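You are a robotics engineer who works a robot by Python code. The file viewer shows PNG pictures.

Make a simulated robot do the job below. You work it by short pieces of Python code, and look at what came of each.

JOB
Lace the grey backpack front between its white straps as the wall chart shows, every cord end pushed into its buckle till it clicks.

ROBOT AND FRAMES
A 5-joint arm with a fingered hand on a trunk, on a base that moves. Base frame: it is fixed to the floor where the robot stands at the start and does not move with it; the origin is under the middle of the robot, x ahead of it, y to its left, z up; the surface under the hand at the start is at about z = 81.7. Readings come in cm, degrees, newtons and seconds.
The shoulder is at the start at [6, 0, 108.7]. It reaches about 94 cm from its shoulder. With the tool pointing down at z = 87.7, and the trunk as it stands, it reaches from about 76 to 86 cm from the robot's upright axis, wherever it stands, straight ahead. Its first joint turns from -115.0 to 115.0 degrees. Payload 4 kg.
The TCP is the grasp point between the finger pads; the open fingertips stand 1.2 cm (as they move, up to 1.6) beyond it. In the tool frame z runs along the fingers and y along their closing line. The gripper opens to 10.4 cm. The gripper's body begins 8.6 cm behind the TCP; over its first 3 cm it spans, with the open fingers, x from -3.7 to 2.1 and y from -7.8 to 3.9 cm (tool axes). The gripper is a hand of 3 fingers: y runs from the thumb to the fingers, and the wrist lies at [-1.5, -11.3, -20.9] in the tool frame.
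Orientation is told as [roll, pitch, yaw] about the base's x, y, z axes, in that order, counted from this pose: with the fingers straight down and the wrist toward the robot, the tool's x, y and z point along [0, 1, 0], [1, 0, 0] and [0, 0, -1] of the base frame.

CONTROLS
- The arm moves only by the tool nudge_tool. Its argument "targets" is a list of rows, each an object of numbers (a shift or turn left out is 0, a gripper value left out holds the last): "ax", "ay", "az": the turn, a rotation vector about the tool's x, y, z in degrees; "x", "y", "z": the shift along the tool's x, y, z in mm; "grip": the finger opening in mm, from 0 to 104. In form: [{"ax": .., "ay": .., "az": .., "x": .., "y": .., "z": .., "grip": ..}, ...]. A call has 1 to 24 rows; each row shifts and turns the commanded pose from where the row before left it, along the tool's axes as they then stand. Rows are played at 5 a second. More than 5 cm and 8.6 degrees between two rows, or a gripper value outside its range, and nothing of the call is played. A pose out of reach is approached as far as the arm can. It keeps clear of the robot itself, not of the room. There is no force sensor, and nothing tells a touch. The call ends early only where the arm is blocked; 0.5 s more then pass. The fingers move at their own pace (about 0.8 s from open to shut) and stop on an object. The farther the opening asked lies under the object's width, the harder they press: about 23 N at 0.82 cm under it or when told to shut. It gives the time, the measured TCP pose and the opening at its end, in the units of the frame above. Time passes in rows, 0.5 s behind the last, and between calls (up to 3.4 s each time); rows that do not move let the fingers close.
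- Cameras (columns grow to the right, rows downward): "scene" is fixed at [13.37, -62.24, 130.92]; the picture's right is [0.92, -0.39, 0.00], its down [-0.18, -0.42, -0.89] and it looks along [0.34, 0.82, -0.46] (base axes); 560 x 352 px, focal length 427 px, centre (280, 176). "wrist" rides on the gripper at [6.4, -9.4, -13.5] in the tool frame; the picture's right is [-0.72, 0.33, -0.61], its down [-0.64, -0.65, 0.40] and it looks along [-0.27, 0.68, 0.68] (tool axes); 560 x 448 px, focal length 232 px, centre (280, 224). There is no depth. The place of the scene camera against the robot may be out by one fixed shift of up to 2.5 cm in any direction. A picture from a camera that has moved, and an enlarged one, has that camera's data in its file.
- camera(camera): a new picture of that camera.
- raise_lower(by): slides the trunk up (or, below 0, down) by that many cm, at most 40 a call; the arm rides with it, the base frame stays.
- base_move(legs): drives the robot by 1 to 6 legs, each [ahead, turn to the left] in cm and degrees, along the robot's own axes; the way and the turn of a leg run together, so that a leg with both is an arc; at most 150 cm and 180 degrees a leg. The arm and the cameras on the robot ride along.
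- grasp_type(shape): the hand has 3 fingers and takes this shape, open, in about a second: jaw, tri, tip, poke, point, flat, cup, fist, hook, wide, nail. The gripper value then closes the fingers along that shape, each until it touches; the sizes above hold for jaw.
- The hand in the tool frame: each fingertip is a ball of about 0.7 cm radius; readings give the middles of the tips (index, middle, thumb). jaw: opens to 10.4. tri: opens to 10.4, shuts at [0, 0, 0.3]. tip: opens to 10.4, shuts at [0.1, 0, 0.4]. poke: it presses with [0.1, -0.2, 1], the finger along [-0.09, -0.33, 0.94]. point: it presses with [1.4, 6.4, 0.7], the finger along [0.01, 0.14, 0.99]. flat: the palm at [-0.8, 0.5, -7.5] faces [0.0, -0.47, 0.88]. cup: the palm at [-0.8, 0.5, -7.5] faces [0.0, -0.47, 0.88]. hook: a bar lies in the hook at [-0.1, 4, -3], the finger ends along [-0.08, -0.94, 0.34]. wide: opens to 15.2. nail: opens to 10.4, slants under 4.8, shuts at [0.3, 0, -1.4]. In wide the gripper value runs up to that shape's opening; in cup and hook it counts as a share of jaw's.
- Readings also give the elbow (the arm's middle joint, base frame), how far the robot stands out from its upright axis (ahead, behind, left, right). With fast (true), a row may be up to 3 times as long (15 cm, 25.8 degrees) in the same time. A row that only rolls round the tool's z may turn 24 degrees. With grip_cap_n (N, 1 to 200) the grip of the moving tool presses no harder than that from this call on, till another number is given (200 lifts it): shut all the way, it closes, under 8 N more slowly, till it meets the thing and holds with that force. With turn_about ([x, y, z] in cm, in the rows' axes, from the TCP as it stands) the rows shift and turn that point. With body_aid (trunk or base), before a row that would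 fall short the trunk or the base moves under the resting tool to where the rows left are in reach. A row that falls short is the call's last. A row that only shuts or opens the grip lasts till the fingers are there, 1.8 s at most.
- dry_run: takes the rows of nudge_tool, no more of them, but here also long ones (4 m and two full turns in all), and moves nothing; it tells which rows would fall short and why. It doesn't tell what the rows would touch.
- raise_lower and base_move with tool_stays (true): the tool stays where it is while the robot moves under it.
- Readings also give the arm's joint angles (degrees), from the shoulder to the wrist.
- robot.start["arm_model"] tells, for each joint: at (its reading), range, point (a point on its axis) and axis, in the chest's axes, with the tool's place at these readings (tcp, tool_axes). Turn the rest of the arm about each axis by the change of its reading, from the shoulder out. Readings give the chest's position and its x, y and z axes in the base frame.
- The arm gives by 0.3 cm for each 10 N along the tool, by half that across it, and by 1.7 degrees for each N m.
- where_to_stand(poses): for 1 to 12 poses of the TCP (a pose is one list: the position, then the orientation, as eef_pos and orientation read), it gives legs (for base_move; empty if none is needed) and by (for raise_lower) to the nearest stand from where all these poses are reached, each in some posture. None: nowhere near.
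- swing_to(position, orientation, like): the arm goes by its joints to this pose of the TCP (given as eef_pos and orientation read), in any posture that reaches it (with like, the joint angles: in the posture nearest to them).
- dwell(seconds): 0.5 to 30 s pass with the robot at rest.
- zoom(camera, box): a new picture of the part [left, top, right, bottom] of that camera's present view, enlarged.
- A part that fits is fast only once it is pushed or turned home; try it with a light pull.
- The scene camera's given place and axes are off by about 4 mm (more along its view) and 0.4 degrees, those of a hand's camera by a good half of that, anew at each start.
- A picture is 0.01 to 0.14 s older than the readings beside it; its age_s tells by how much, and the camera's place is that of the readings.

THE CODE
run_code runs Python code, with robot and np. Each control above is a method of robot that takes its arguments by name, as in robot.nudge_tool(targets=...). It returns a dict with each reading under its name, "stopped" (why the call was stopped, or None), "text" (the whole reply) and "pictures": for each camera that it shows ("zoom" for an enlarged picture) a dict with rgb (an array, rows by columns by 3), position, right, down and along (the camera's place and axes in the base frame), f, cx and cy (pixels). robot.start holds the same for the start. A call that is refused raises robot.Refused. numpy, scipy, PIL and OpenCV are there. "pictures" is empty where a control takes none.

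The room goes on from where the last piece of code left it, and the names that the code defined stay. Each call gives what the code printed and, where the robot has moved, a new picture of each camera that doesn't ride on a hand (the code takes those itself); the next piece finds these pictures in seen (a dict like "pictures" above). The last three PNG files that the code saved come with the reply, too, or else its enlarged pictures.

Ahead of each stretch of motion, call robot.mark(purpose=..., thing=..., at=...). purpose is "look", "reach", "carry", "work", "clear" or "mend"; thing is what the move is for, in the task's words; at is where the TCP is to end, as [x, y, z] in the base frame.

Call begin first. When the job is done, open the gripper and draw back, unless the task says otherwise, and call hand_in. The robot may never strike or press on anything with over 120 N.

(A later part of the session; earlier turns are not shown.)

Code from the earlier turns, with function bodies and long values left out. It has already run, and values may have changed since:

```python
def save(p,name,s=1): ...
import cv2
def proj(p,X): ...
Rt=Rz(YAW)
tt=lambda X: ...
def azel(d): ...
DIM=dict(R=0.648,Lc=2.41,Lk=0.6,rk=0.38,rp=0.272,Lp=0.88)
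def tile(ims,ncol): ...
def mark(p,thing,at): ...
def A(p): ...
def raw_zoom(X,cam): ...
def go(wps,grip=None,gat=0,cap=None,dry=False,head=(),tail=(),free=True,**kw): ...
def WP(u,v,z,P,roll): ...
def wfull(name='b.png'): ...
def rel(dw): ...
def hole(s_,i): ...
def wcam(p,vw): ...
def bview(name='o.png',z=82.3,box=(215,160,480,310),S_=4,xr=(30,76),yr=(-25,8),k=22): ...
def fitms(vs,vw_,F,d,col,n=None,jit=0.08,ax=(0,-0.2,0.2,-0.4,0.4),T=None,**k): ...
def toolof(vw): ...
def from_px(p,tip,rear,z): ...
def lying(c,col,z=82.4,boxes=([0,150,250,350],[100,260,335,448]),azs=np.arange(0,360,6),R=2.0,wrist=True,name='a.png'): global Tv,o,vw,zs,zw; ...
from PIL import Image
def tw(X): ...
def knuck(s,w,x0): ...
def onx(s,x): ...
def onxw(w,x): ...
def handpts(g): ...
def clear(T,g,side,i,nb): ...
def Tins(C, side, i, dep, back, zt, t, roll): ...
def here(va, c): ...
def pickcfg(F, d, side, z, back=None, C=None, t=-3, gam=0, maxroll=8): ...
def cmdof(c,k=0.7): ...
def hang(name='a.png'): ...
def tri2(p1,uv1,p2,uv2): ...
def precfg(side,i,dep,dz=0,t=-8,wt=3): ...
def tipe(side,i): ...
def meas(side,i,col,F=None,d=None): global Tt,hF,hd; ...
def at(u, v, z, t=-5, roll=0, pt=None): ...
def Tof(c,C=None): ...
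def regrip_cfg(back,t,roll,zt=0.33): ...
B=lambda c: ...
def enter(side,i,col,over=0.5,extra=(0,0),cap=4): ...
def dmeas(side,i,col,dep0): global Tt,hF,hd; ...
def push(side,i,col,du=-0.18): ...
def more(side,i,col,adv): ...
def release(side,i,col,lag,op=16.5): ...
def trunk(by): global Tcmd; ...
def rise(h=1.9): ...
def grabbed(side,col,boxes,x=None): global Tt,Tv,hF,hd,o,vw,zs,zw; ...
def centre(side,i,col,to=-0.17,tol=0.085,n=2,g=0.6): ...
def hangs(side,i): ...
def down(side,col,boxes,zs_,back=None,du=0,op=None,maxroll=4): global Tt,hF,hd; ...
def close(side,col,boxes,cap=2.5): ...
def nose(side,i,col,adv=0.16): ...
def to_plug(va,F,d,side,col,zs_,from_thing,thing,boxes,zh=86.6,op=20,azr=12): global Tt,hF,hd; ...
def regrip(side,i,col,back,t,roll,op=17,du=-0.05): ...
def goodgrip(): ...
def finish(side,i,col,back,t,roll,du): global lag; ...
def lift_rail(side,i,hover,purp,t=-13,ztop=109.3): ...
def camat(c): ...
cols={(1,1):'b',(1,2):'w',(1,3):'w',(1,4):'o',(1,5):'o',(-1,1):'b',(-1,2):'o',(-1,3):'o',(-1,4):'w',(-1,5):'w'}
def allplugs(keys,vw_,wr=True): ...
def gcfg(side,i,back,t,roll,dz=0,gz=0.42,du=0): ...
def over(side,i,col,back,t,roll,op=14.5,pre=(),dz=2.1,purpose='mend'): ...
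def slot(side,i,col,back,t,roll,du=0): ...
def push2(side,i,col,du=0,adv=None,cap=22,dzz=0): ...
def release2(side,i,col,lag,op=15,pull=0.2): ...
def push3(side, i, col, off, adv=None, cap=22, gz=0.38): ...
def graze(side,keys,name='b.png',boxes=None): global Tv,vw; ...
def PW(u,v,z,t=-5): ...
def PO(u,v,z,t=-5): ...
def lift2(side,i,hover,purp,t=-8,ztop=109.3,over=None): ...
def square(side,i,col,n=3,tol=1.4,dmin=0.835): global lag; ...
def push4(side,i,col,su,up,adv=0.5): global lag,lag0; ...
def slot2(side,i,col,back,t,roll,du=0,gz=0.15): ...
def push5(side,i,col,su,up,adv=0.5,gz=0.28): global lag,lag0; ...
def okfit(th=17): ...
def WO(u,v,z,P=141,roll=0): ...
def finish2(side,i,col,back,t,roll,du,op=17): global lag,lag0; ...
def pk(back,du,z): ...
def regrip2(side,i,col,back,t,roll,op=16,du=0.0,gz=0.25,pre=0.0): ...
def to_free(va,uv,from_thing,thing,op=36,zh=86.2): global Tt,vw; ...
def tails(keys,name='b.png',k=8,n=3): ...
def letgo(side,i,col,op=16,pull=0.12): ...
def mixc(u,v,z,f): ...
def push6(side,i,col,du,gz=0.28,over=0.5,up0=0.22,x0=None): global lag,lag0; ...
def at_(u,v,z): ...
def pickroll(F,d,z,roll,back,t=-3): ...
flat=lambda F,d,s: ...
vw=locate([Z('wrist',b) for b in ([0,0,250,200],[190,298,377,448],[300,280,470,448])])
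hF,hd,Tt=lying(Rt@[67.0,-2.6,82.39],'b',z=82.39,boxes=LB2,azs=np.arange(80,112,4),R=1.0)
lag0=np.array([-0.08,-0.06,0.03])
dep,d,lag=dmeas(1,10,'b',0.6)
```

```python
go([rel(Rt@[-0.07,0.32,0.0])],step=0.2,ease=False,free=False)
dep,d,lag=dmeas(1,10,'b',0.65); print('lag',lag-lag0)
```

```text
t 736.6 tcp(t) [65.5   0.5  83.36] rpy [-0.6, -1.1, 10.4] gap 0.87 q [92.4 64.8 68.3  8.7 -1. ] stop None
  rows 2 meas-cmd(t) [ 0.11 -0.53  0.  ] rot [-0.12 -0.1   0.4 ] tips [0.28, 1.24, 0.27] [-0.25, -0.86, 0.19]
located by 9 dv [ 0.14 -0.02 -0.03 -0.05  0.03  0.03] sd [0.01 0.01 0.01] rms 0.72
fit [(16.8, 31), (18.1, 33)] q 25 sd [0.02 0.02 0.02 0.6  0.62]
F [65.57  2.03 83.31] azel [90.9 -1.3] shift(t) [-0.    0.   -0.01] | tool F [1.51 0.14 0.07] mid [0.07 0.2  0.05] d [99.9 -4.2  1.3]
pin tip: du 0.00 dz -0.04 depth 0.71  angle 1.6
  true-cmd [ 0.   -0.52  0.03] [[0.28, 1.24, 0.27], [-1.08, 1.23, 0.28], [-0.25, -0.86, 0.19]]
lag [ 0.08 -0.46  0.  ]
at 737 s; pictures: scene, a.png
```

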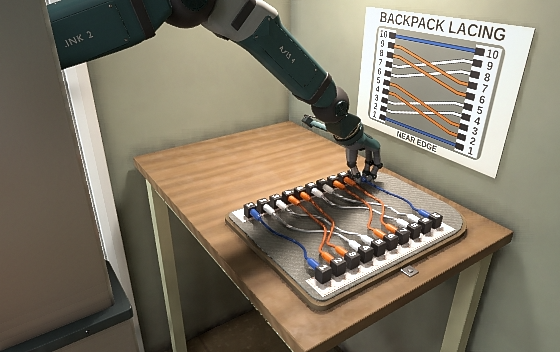

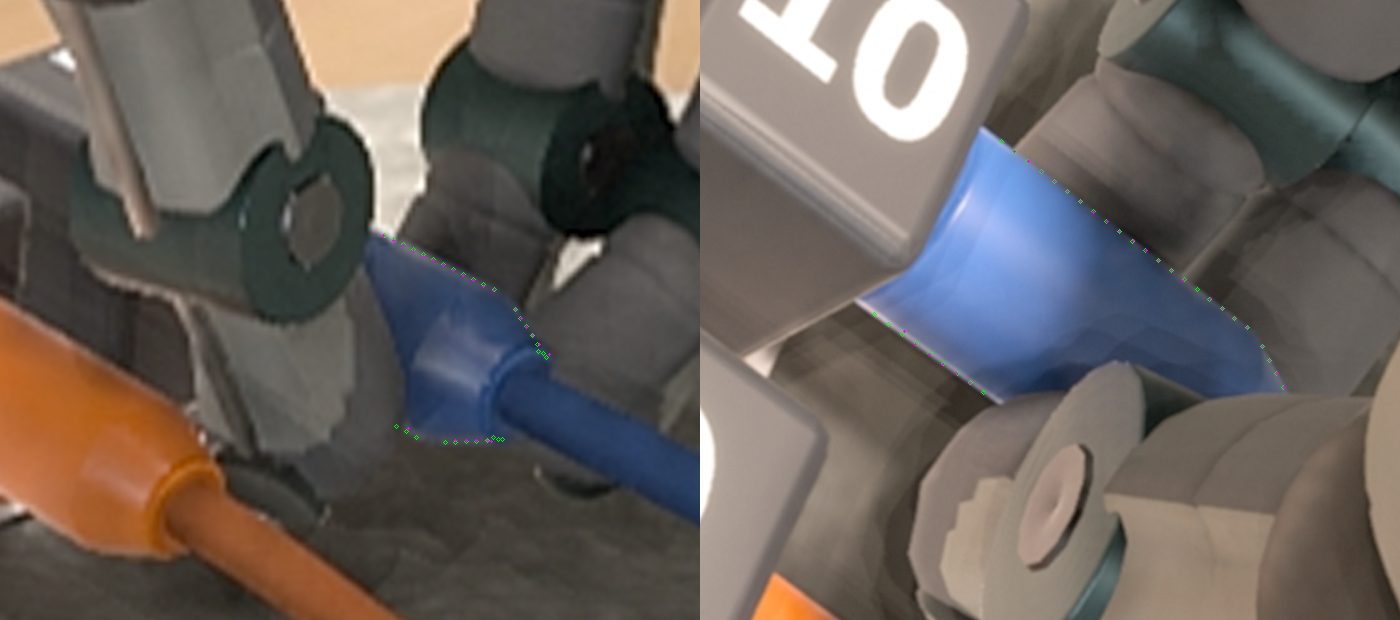

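```python
go([rel(Rt@[-0.04,0.27,-0.05])],step=0.3,ease=False,free=False)
dep,d,lag=dmeas(1,10,'b',0.85); print('lag',lag-lag0)
```

```text
t 737.1 tcp(t) [65.38  0.58 83.27] rpy [-0.9, -1.0, 10.8] gap 0.88 q [92.2 64.6 68.4  8.9 -1.3] stop None
  rows 1 meas-cmd(t) [ 0.03 -0.73 -0.04] rot [-0.02 -0.37  0.2 ] tips [0.27, 1.24, 0.33] [-0.25, -0.86, 0.19]
located by 7 dv [-0.04 -0.09 -0.06 -0.1  -0.07  0.03] sd [0.01 0.01 0.02] rms 0.66
fit [(19.3, 32), (16.4, 31)] q 26 sd [0.02 0.02 0.02 0.6  0.61]
F [65.56  2.17 83.31] azel [89.8 -1.2] shift(t) [ 0. -0.  0.] | tool F [1.5  0.2  0.05] mid [0.05 0.23 0.04] d [100.   -1.7   0.8]
pin tip: du 0.01 dz -0.03 depth 0.85  angle 1.3
  true-cmd [-0.01 -0.64  0.07] [[0.27, 1.24, 0.33], [-1.08, 1.23, 0.28], [-0.25, -0.86, 0.19]]
lag [ 0.07 -0.58  0.04]
at 737 s; pictures: scene, a.png
```

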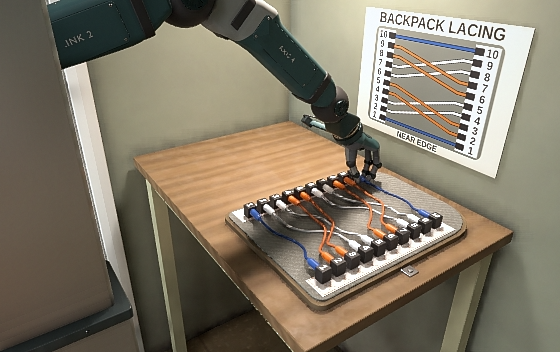

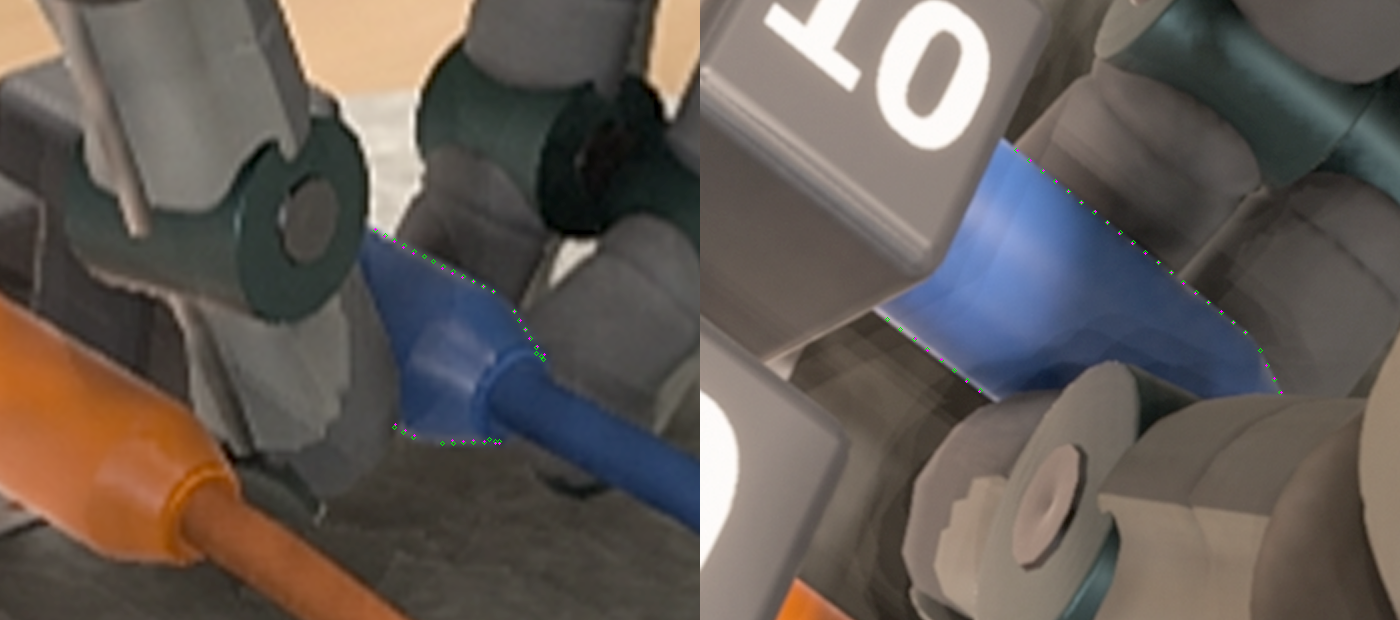

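```python
go([rel(Rt@[0.1,-0.68,0.02])],step=0.7,ease=False,free=False,tail=[dict(grip=14,y=1.2),dict(y=1.0,x=-1.0)])
dep,d,lag=dmeas(1,10,'b',0.85); cols[(1,10)]='b'
Tv=Tt; r=allplugs([(1,7),(1,8),(1,9)],vw)
```

```text
t 738.1 tcp(t) [65.68  0.53 83.2 ] rpy [-0.9, -1.1, 10.7] gap 1.34 q [92.4 65.3 67.3  9.4 -1.4] stop None
  rows 3 meas-cmd(t) [ 0.02  0.   -0.13] rot [-0.12 -0.38 -0.22] tips [0.58, 1.54, 0.41] [0.05, -1.7, 0.35]
located by 7 dv [ 0.01  0.02  0.   -0.11  0.05  0.07] sd [0.01 0.01 0.02] rms 0.59
fit [(20.4, 54), (18.5, 39)] q 25 sd [0.02 0.02 0.02 0.52 0.53]
F [65.57  2.18 83.32] azel [90.1 -0.1] shift(t) [0.01 0.   0.01] | tool F [ 1.64 -0.08 -0.1 ] mid [ 0.19 -0.05 -0.09] d [100.   -2.2  -1.3]
pin tip: du 0.02 dz -0.01 depth 0.86  angle 0.2
  true-cmd [-0.04  0.01 -0.09] [[0.58, 1.54, 0.41], [-1.07, 1.58, 0.38], [0.05, -1.7, 0.35]]
fit [(46.1, 77), (16.4, 26)] q 47 sd [0.01 0.01 0.01 0.17 0.32]
(1, 7) w depth 0.862 [89.8  1.3]
fit [(34.0, 72), (30.5, 53)] q 46 sd [0.01 0.01 0.01 0.16 0.38]
(1, 8) o depth 0.865 [89.2  0.8]
fit [(37.8, 81), (21.2, 41)] q 41 sd [0.01 0.01 0.01 0.29 0.43]
(1, 9) o depth 0.855 [89.1  0.7]
at 738 s; pictures: scene, a.png
```

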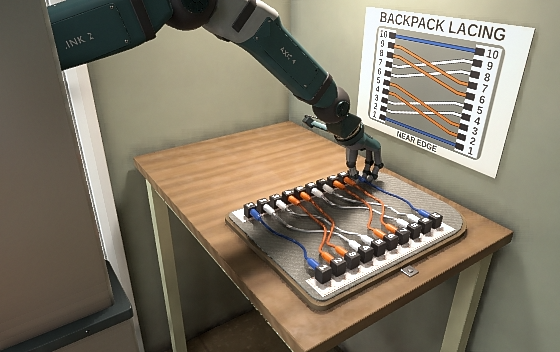

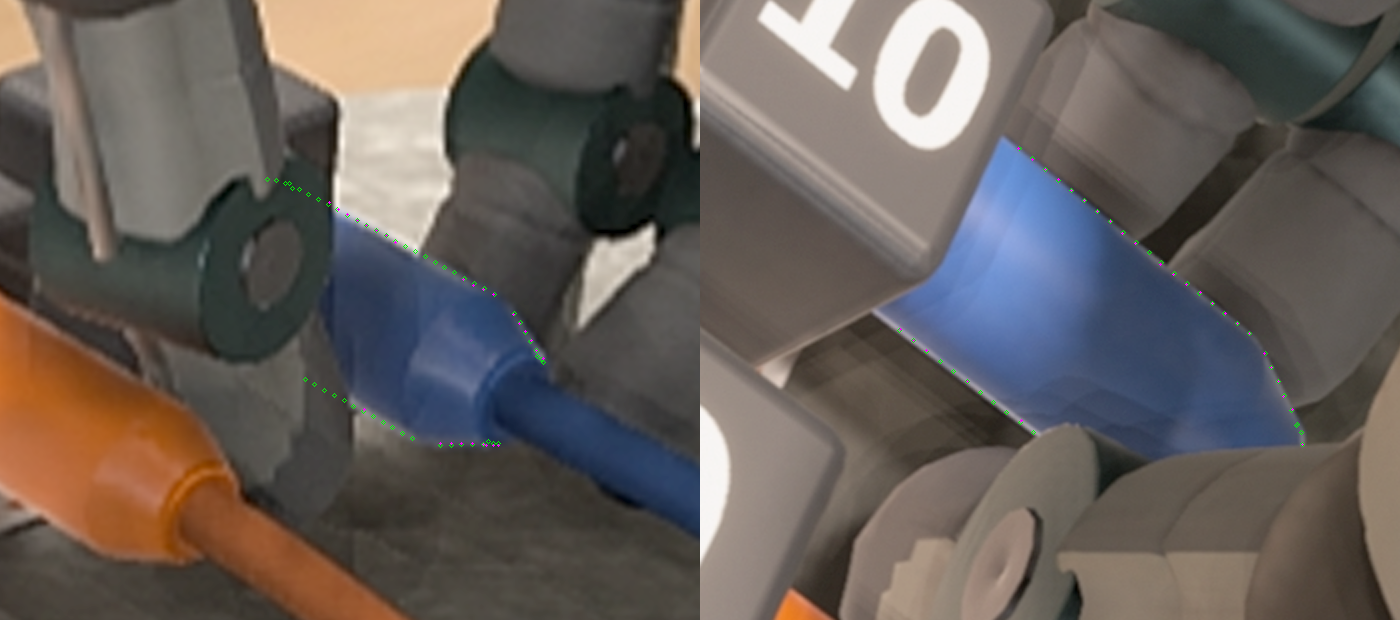

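```python
cend=WP(43,-5,99,140,0)
mark('clear','blue cord end in left buckle 10',cend)
c1=rise(2.8); c2=WP(62.5,-0.5,90.5,141,0); c3=WP(53,-2.8,96,140,0)
go([c1,c2,c3,cend],grip=60,gat=2,step=3.0)
p=wfull('c.png'); bview('o.png')
```

```text
t 741.1 tcp(t) [42.88 -5.15 98.87] rpy [-0.2, -2.5, 2.3] gap 6.09 q [ 99.9  18.1 125.3  -2.9  -0.3] stop None
  rows 12 meas-cmd(t) [-0.12 -0.15 -0.13] rot [ 0.48 -0.19 -0.08] tips [0.61, 3.68, 0.37] [0.02, -3.8, 0.27]
at 741 s; pictures: scene, c.png, o.png
```

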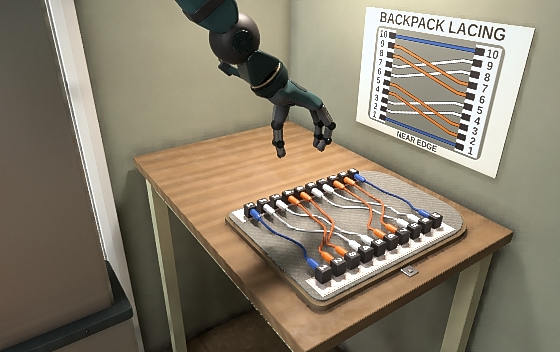

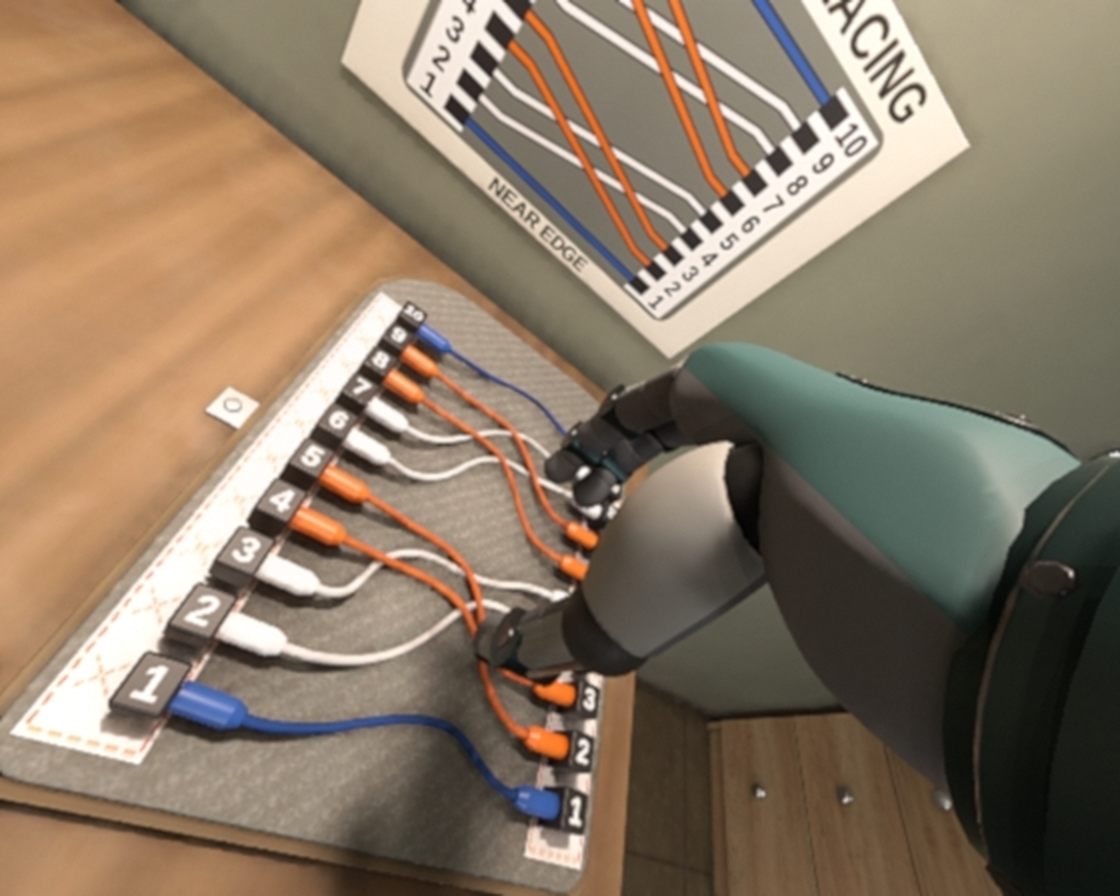

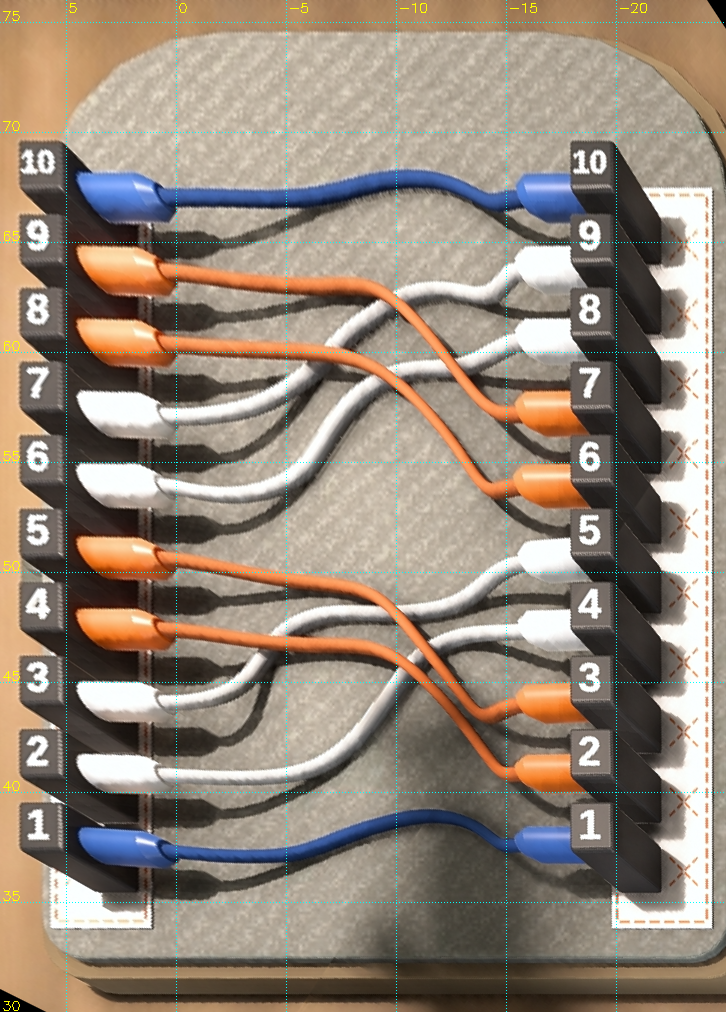

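```python
for k_,c_ in {1:'b',2:'w',3:'w',4:'o',5:'o',6:'w',7:'w',8:'o',9:'o',10:'b'}.items(): cols[(1,k_)]=c_
graze(1,list(range(1,11)),name='b.png',boxes=([40,240,200,380],[120,140,260,270],[230,320,330,430]))
r=allplugs([(1,i) for i in range(1,11)]+[(-1,1),(-1,2),(-1,3)],vw)
z=robot.zoom(camera='scene',box=[350,0,560,185])['pictures']['zoom']; save(z,'c.png',2)
```

```text
located by 22 dv [ 0.03  0.1  -0.03 -0.    0.05 -0.07] sd [0.01 0.01 0.01] rms 0.96
cam [ 34.12   2.87 112.02]
fit [(54.8, 78), (43.8, 79)] q 75 sd [0.01 0.01 0.01 0.15 0.3 ]
(1, 1) b depth 0.833 [87.4  2.2]
fit [(51.6, 81), (42.2, 72)] q 71 sd [0.01 0.01 0.01 0.16 0.34]
(1, 2) w depth 0.856 [88.9  0.2]
fit [(50.5, 81), (37.5, 71)] q 65 sd [0.01 0.01 0.01 0.24 0.39]
(1, 3) w depth 0.860 [89.9  0.7]
fit [(43.1, 81), (25.7, 64)] q 47 sd [0.01 0.02 0.01 0.27 0.42]
(1, 4) o depth 0.860 [89.8  0.1]
fit [(39.9, 81), (41.0, 70)] q 58 sd [0.01 0.02 0.01 0.36 0.53]
(1, 5) o depth 0.854 [88.8 -0.5]
fit [(46.8, 81), (35.7, 72)] q 60 sd [0.01 0.02 0.01 0.45 0.52]
(1, 6) w depth 0.848 [89.2 -0.5]
fit [(47.0, 81), (45.2, 74)] q 69 sd [0.01 0.02 0.01 0.44 0.48]
(1, 7) w depth 0.849 [89.1  0.3]
fit [(27.8, 73), (35.3, 69)] q 42 sd [0.01 0.02 0.01 0.59 0.57]
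(1, 8) o depth 0.859 [88.7  0.1]
fit [(27.0, 76), (36.6, 68)] q 42 sd [0.02 0.02 0.02 0.63 0.6 ]
(1, 9) o depth 0.859 [88.9  0.3]
fit [(28.4, 60), (33.0, 61)] q 43 sd [0.02 0.02 0.02 0.58 0.51]
(1, 10) b depth 0.880 [90.8  0.1]
fit [(23.2, 47), (42.9, 81)] q 47 sd [0.01 0.01 0.01 0.13 0.36]
(-1, 1) b depth 0.864 [-90.1   0.5]
fit [(22.1, 47), (38.9, 80)] q 42 sd [0.01 0.01 0.02 0.19 0.44]
(-1, 2) o depth 0.856 [-89.6   0.8]
fit [(26.7, 49), (0.0, 0)] q 19 sd [0.02 0.17 0.05 2.48 2.6 ]
(-1, 3) o depth 0.722 [-90.4   2.8]
at 741 s; pictures: b.png, c.png
```

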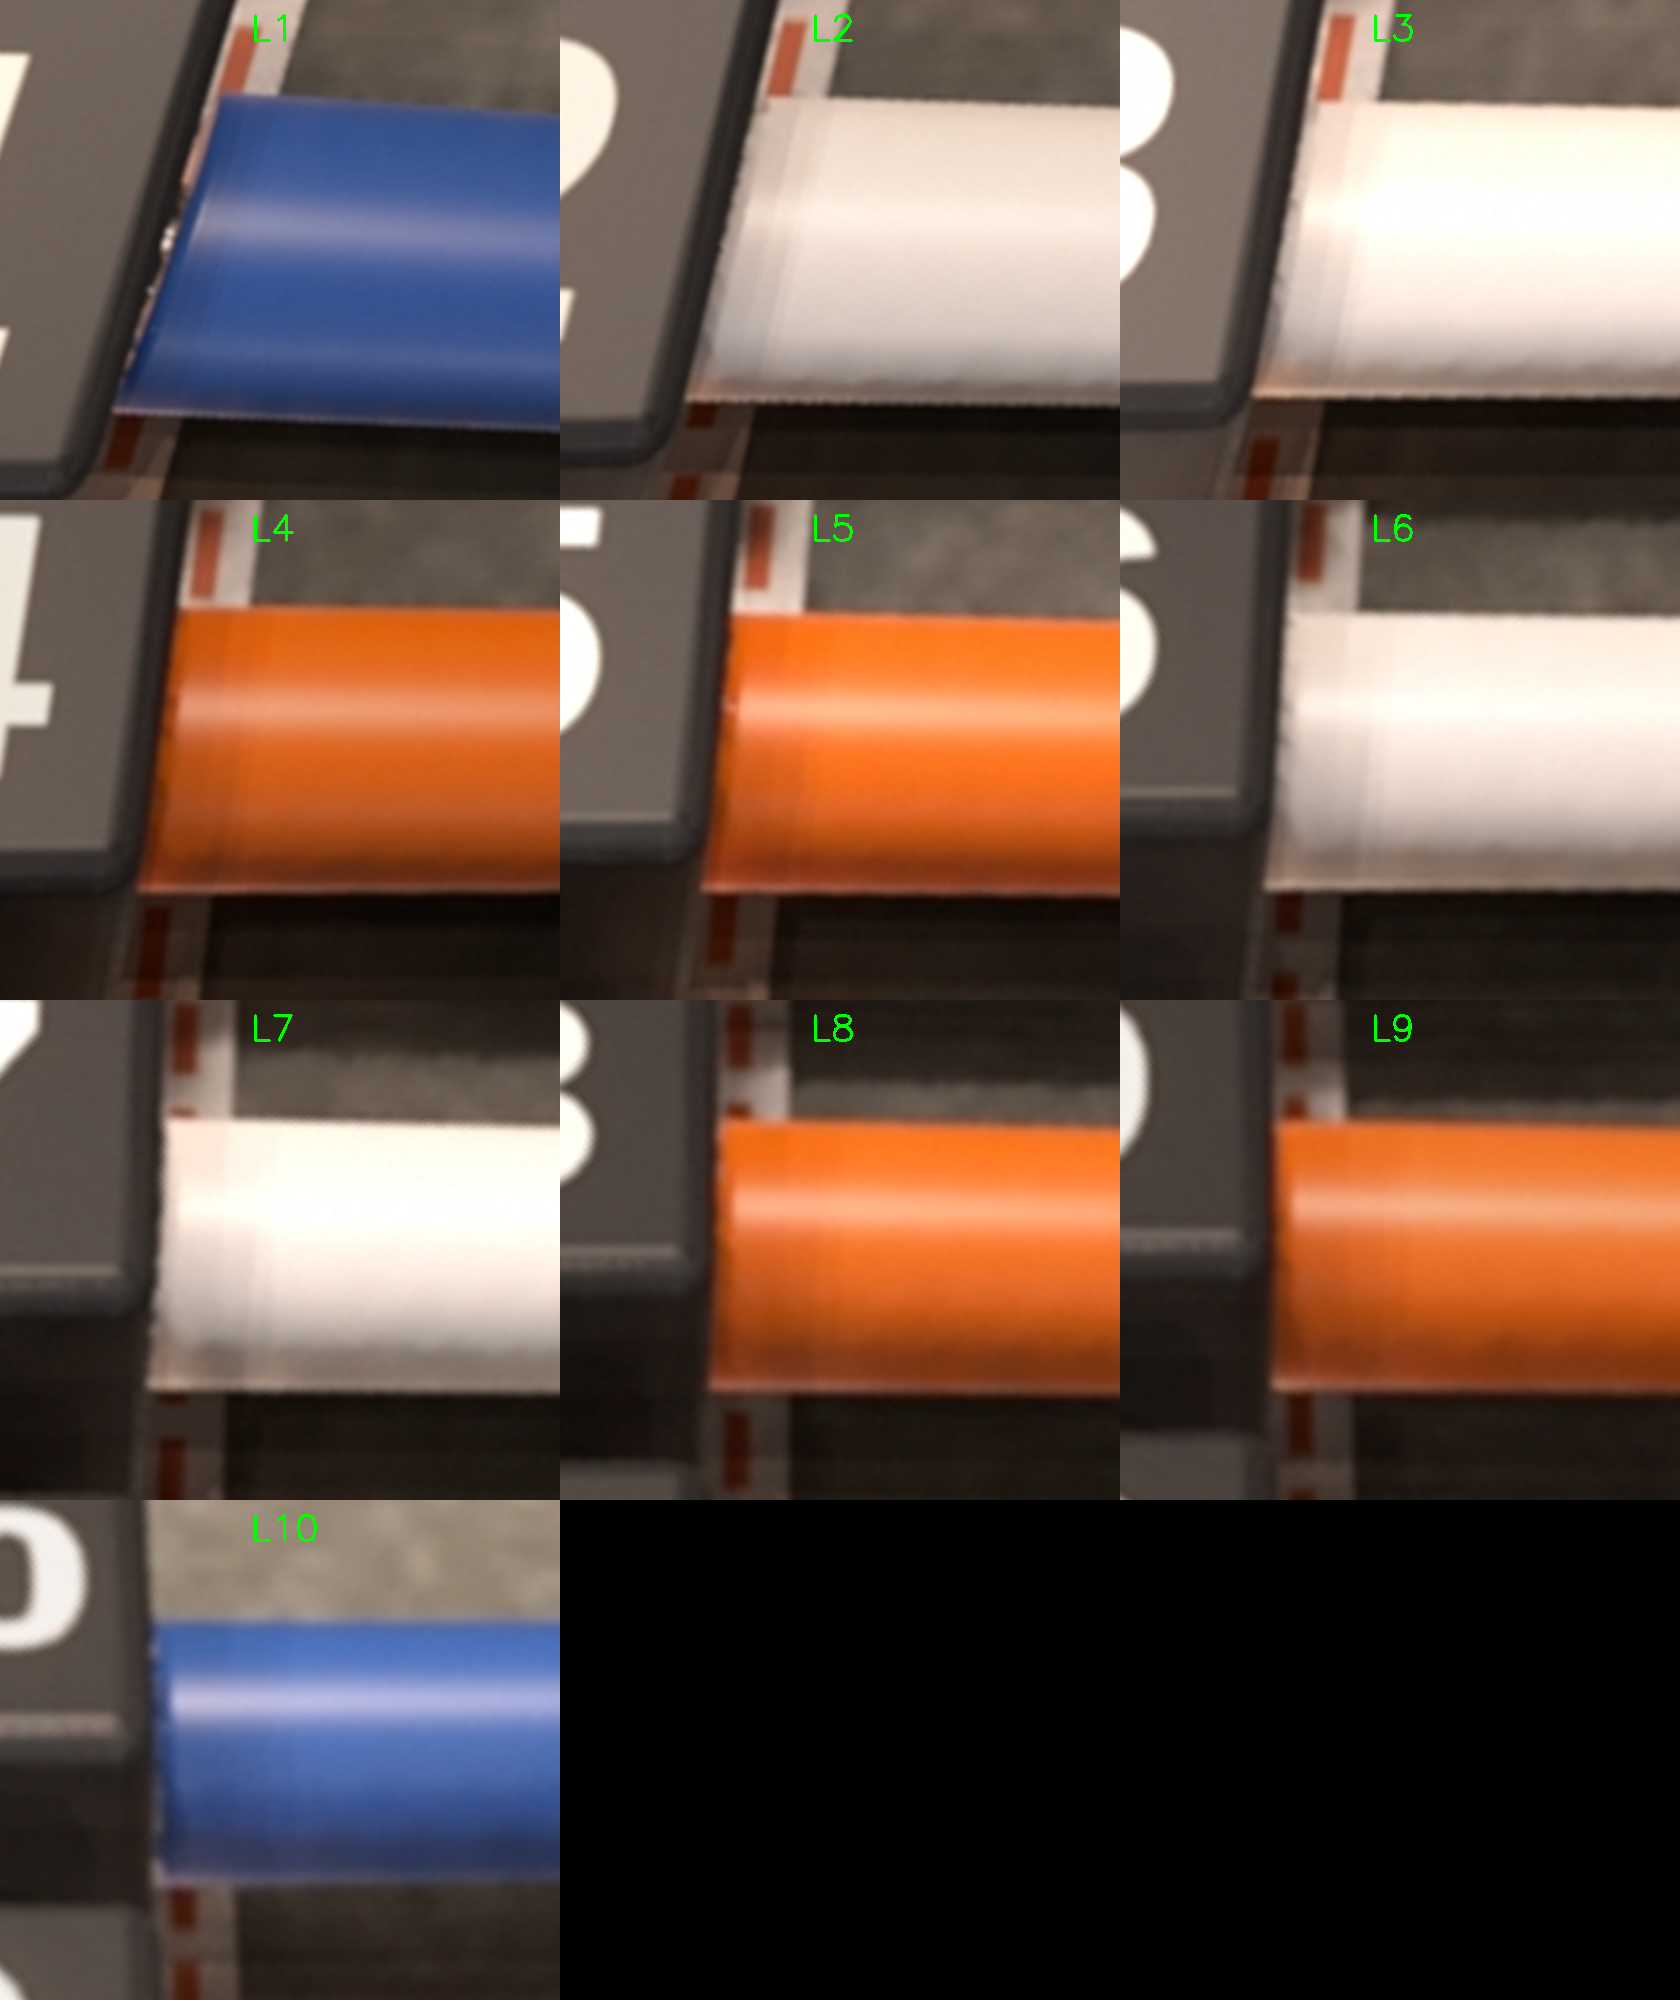

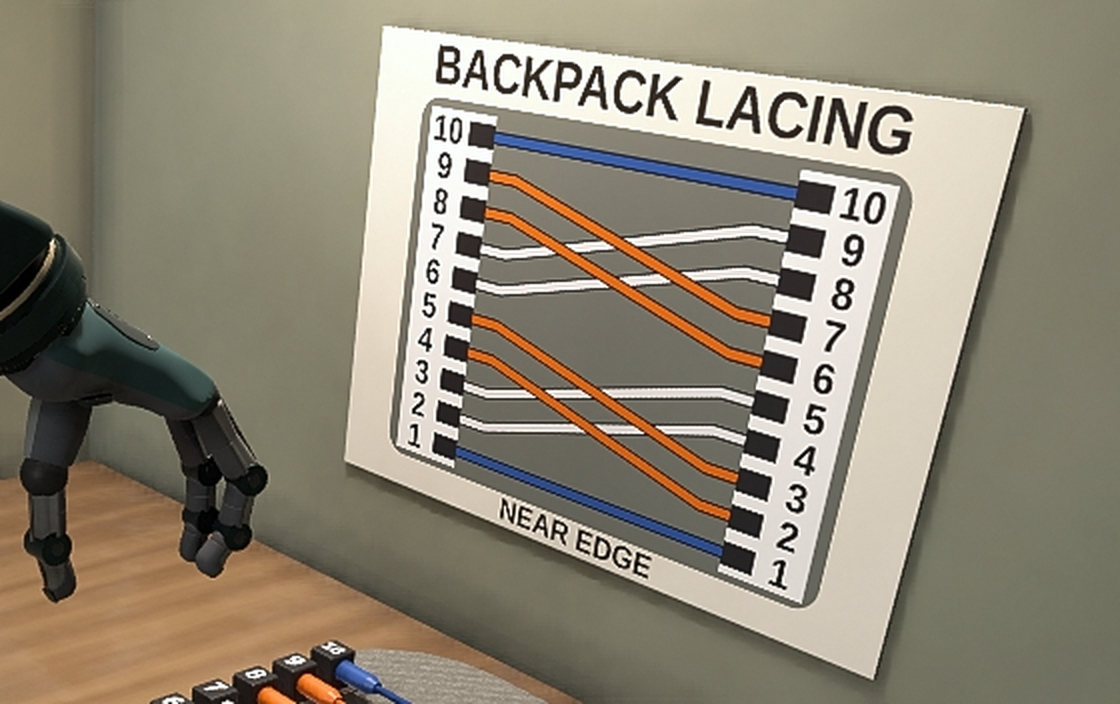

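```python
for (s_,i) in [(-1,2),(-1,3)]:
    col=cols[(s_,i)]; H_,dH_=hole(s_,i); F=H_-0.05*dH_
    zs_=raw_zoom(F-1.2*dH_,'scene'); zw_=raw_zoom(F-1.5*dH_,'wrist')
    pr=lambda F,d,s:list((tt(F+DIM['Lp']*d-H_)[[0,2]]-[0.02,-0.02])/0.04)
    oo=fitms([A(zs_)],[wcam(zw_,vw)],F,dH_,col,T=None,sig=0.015,prior=pr,ax=(0,-0.1,0.1))
    print((s_,i),'depth %.3f'%(tt(oo['F']+DIM['Lp']*oo['d']-H_)[1]*s_),np.round(azel(tt(oo['d'])),1))
save(zw_,'c.png',2)
ims=[]
for i in range(1,11):
    H_,dH_=hole(-1,i); z=raw_zoom(H_-2.0*dH_,'scene'); p=A(z); c=proj(p,H_-2.2*dH_); k=4.5
    M=np.array([[k,0,200-k*c[0]],[0,k,160-k*c[1]]]); im=cv2.warpAffine(z['rgb'],M,(400,320),flags=cv2.INTER_CUBIC)
    for s,R in ((2.41,0.648),(3.01,0.38)):
        for a in np.linspace(0,2*np.pi,20,endpoint=False):
            uv=M@np.r_[proj(p,H_-(s+0.02)*dH_+Rt@[R*np.cos(a)+0.02,0,R*np.sin(a)-0.02]),1]; cv2.circle(im,(int(round(uv[0])),int(round(uv[1]))),1,(0,255,0),-1)
    cv2.putText(im,'R%d'%i,(10,30),0,1,(0,255,0),2); ims.append(im)
Image.fromarray(tile(ims,4)).save('b.png')
```

```text
fit [(22.4, 47), (42.6, 81)] q 46 sd [0.01 0.01 0.02 0.19 0.43]
(-1, 2) depth 0.857 [-89.6   0.9]
fit [(23.5, 47), (21.0, 70)] q 27 sd [0.01 0.02 0.02 0.36 0.62]
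(-1, 3) depth 0.871 [-87.6   0.7]
at 741 s; pictures: c.png, b.png
```

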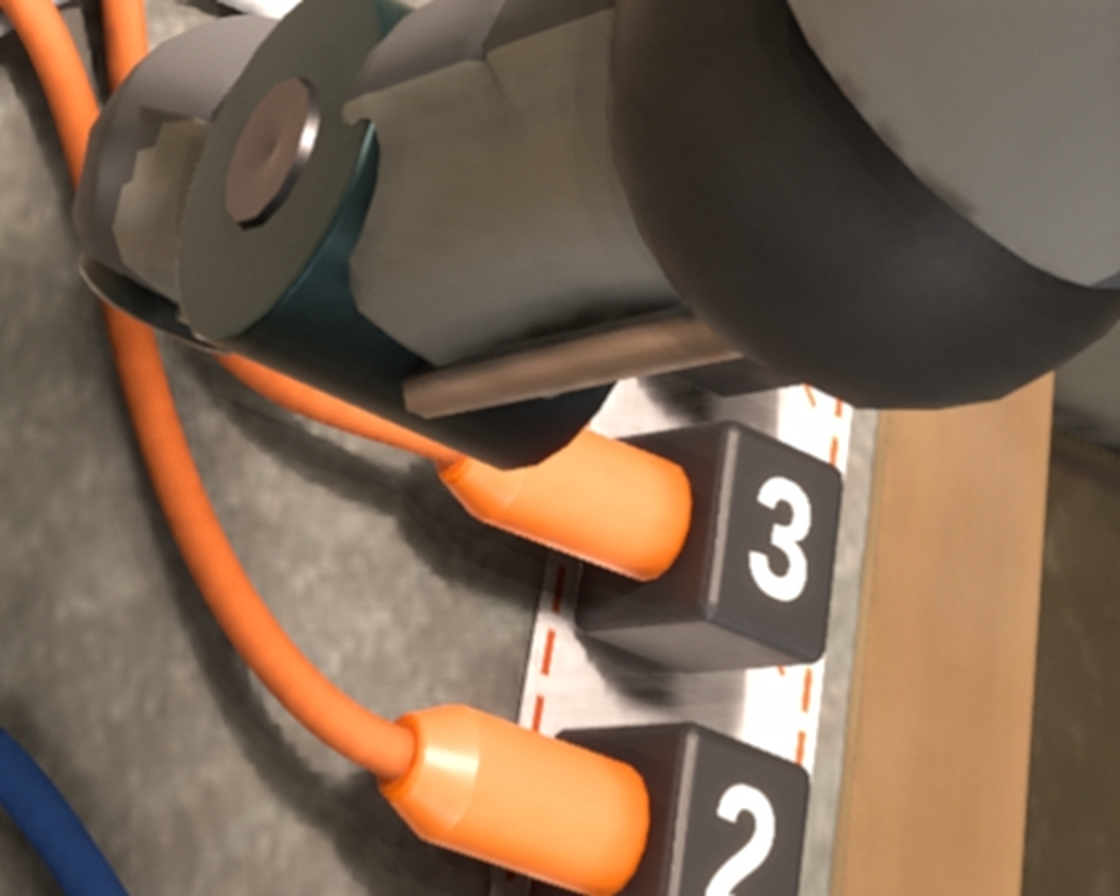

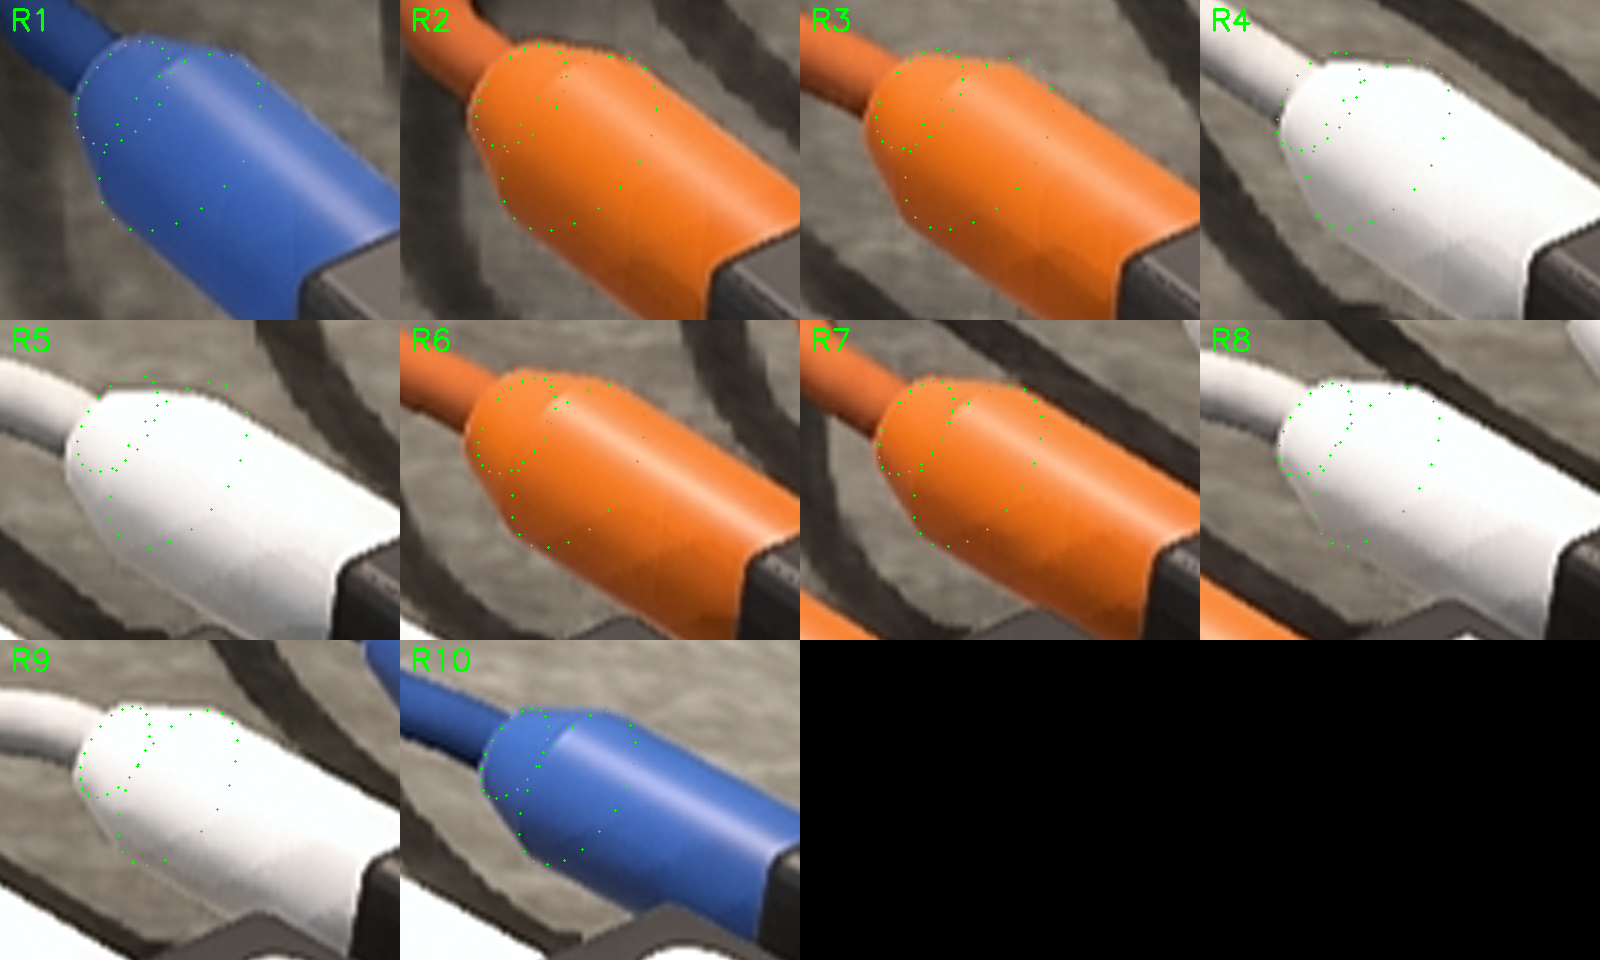

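Request:
hand_in()

```text
Handed in.
```

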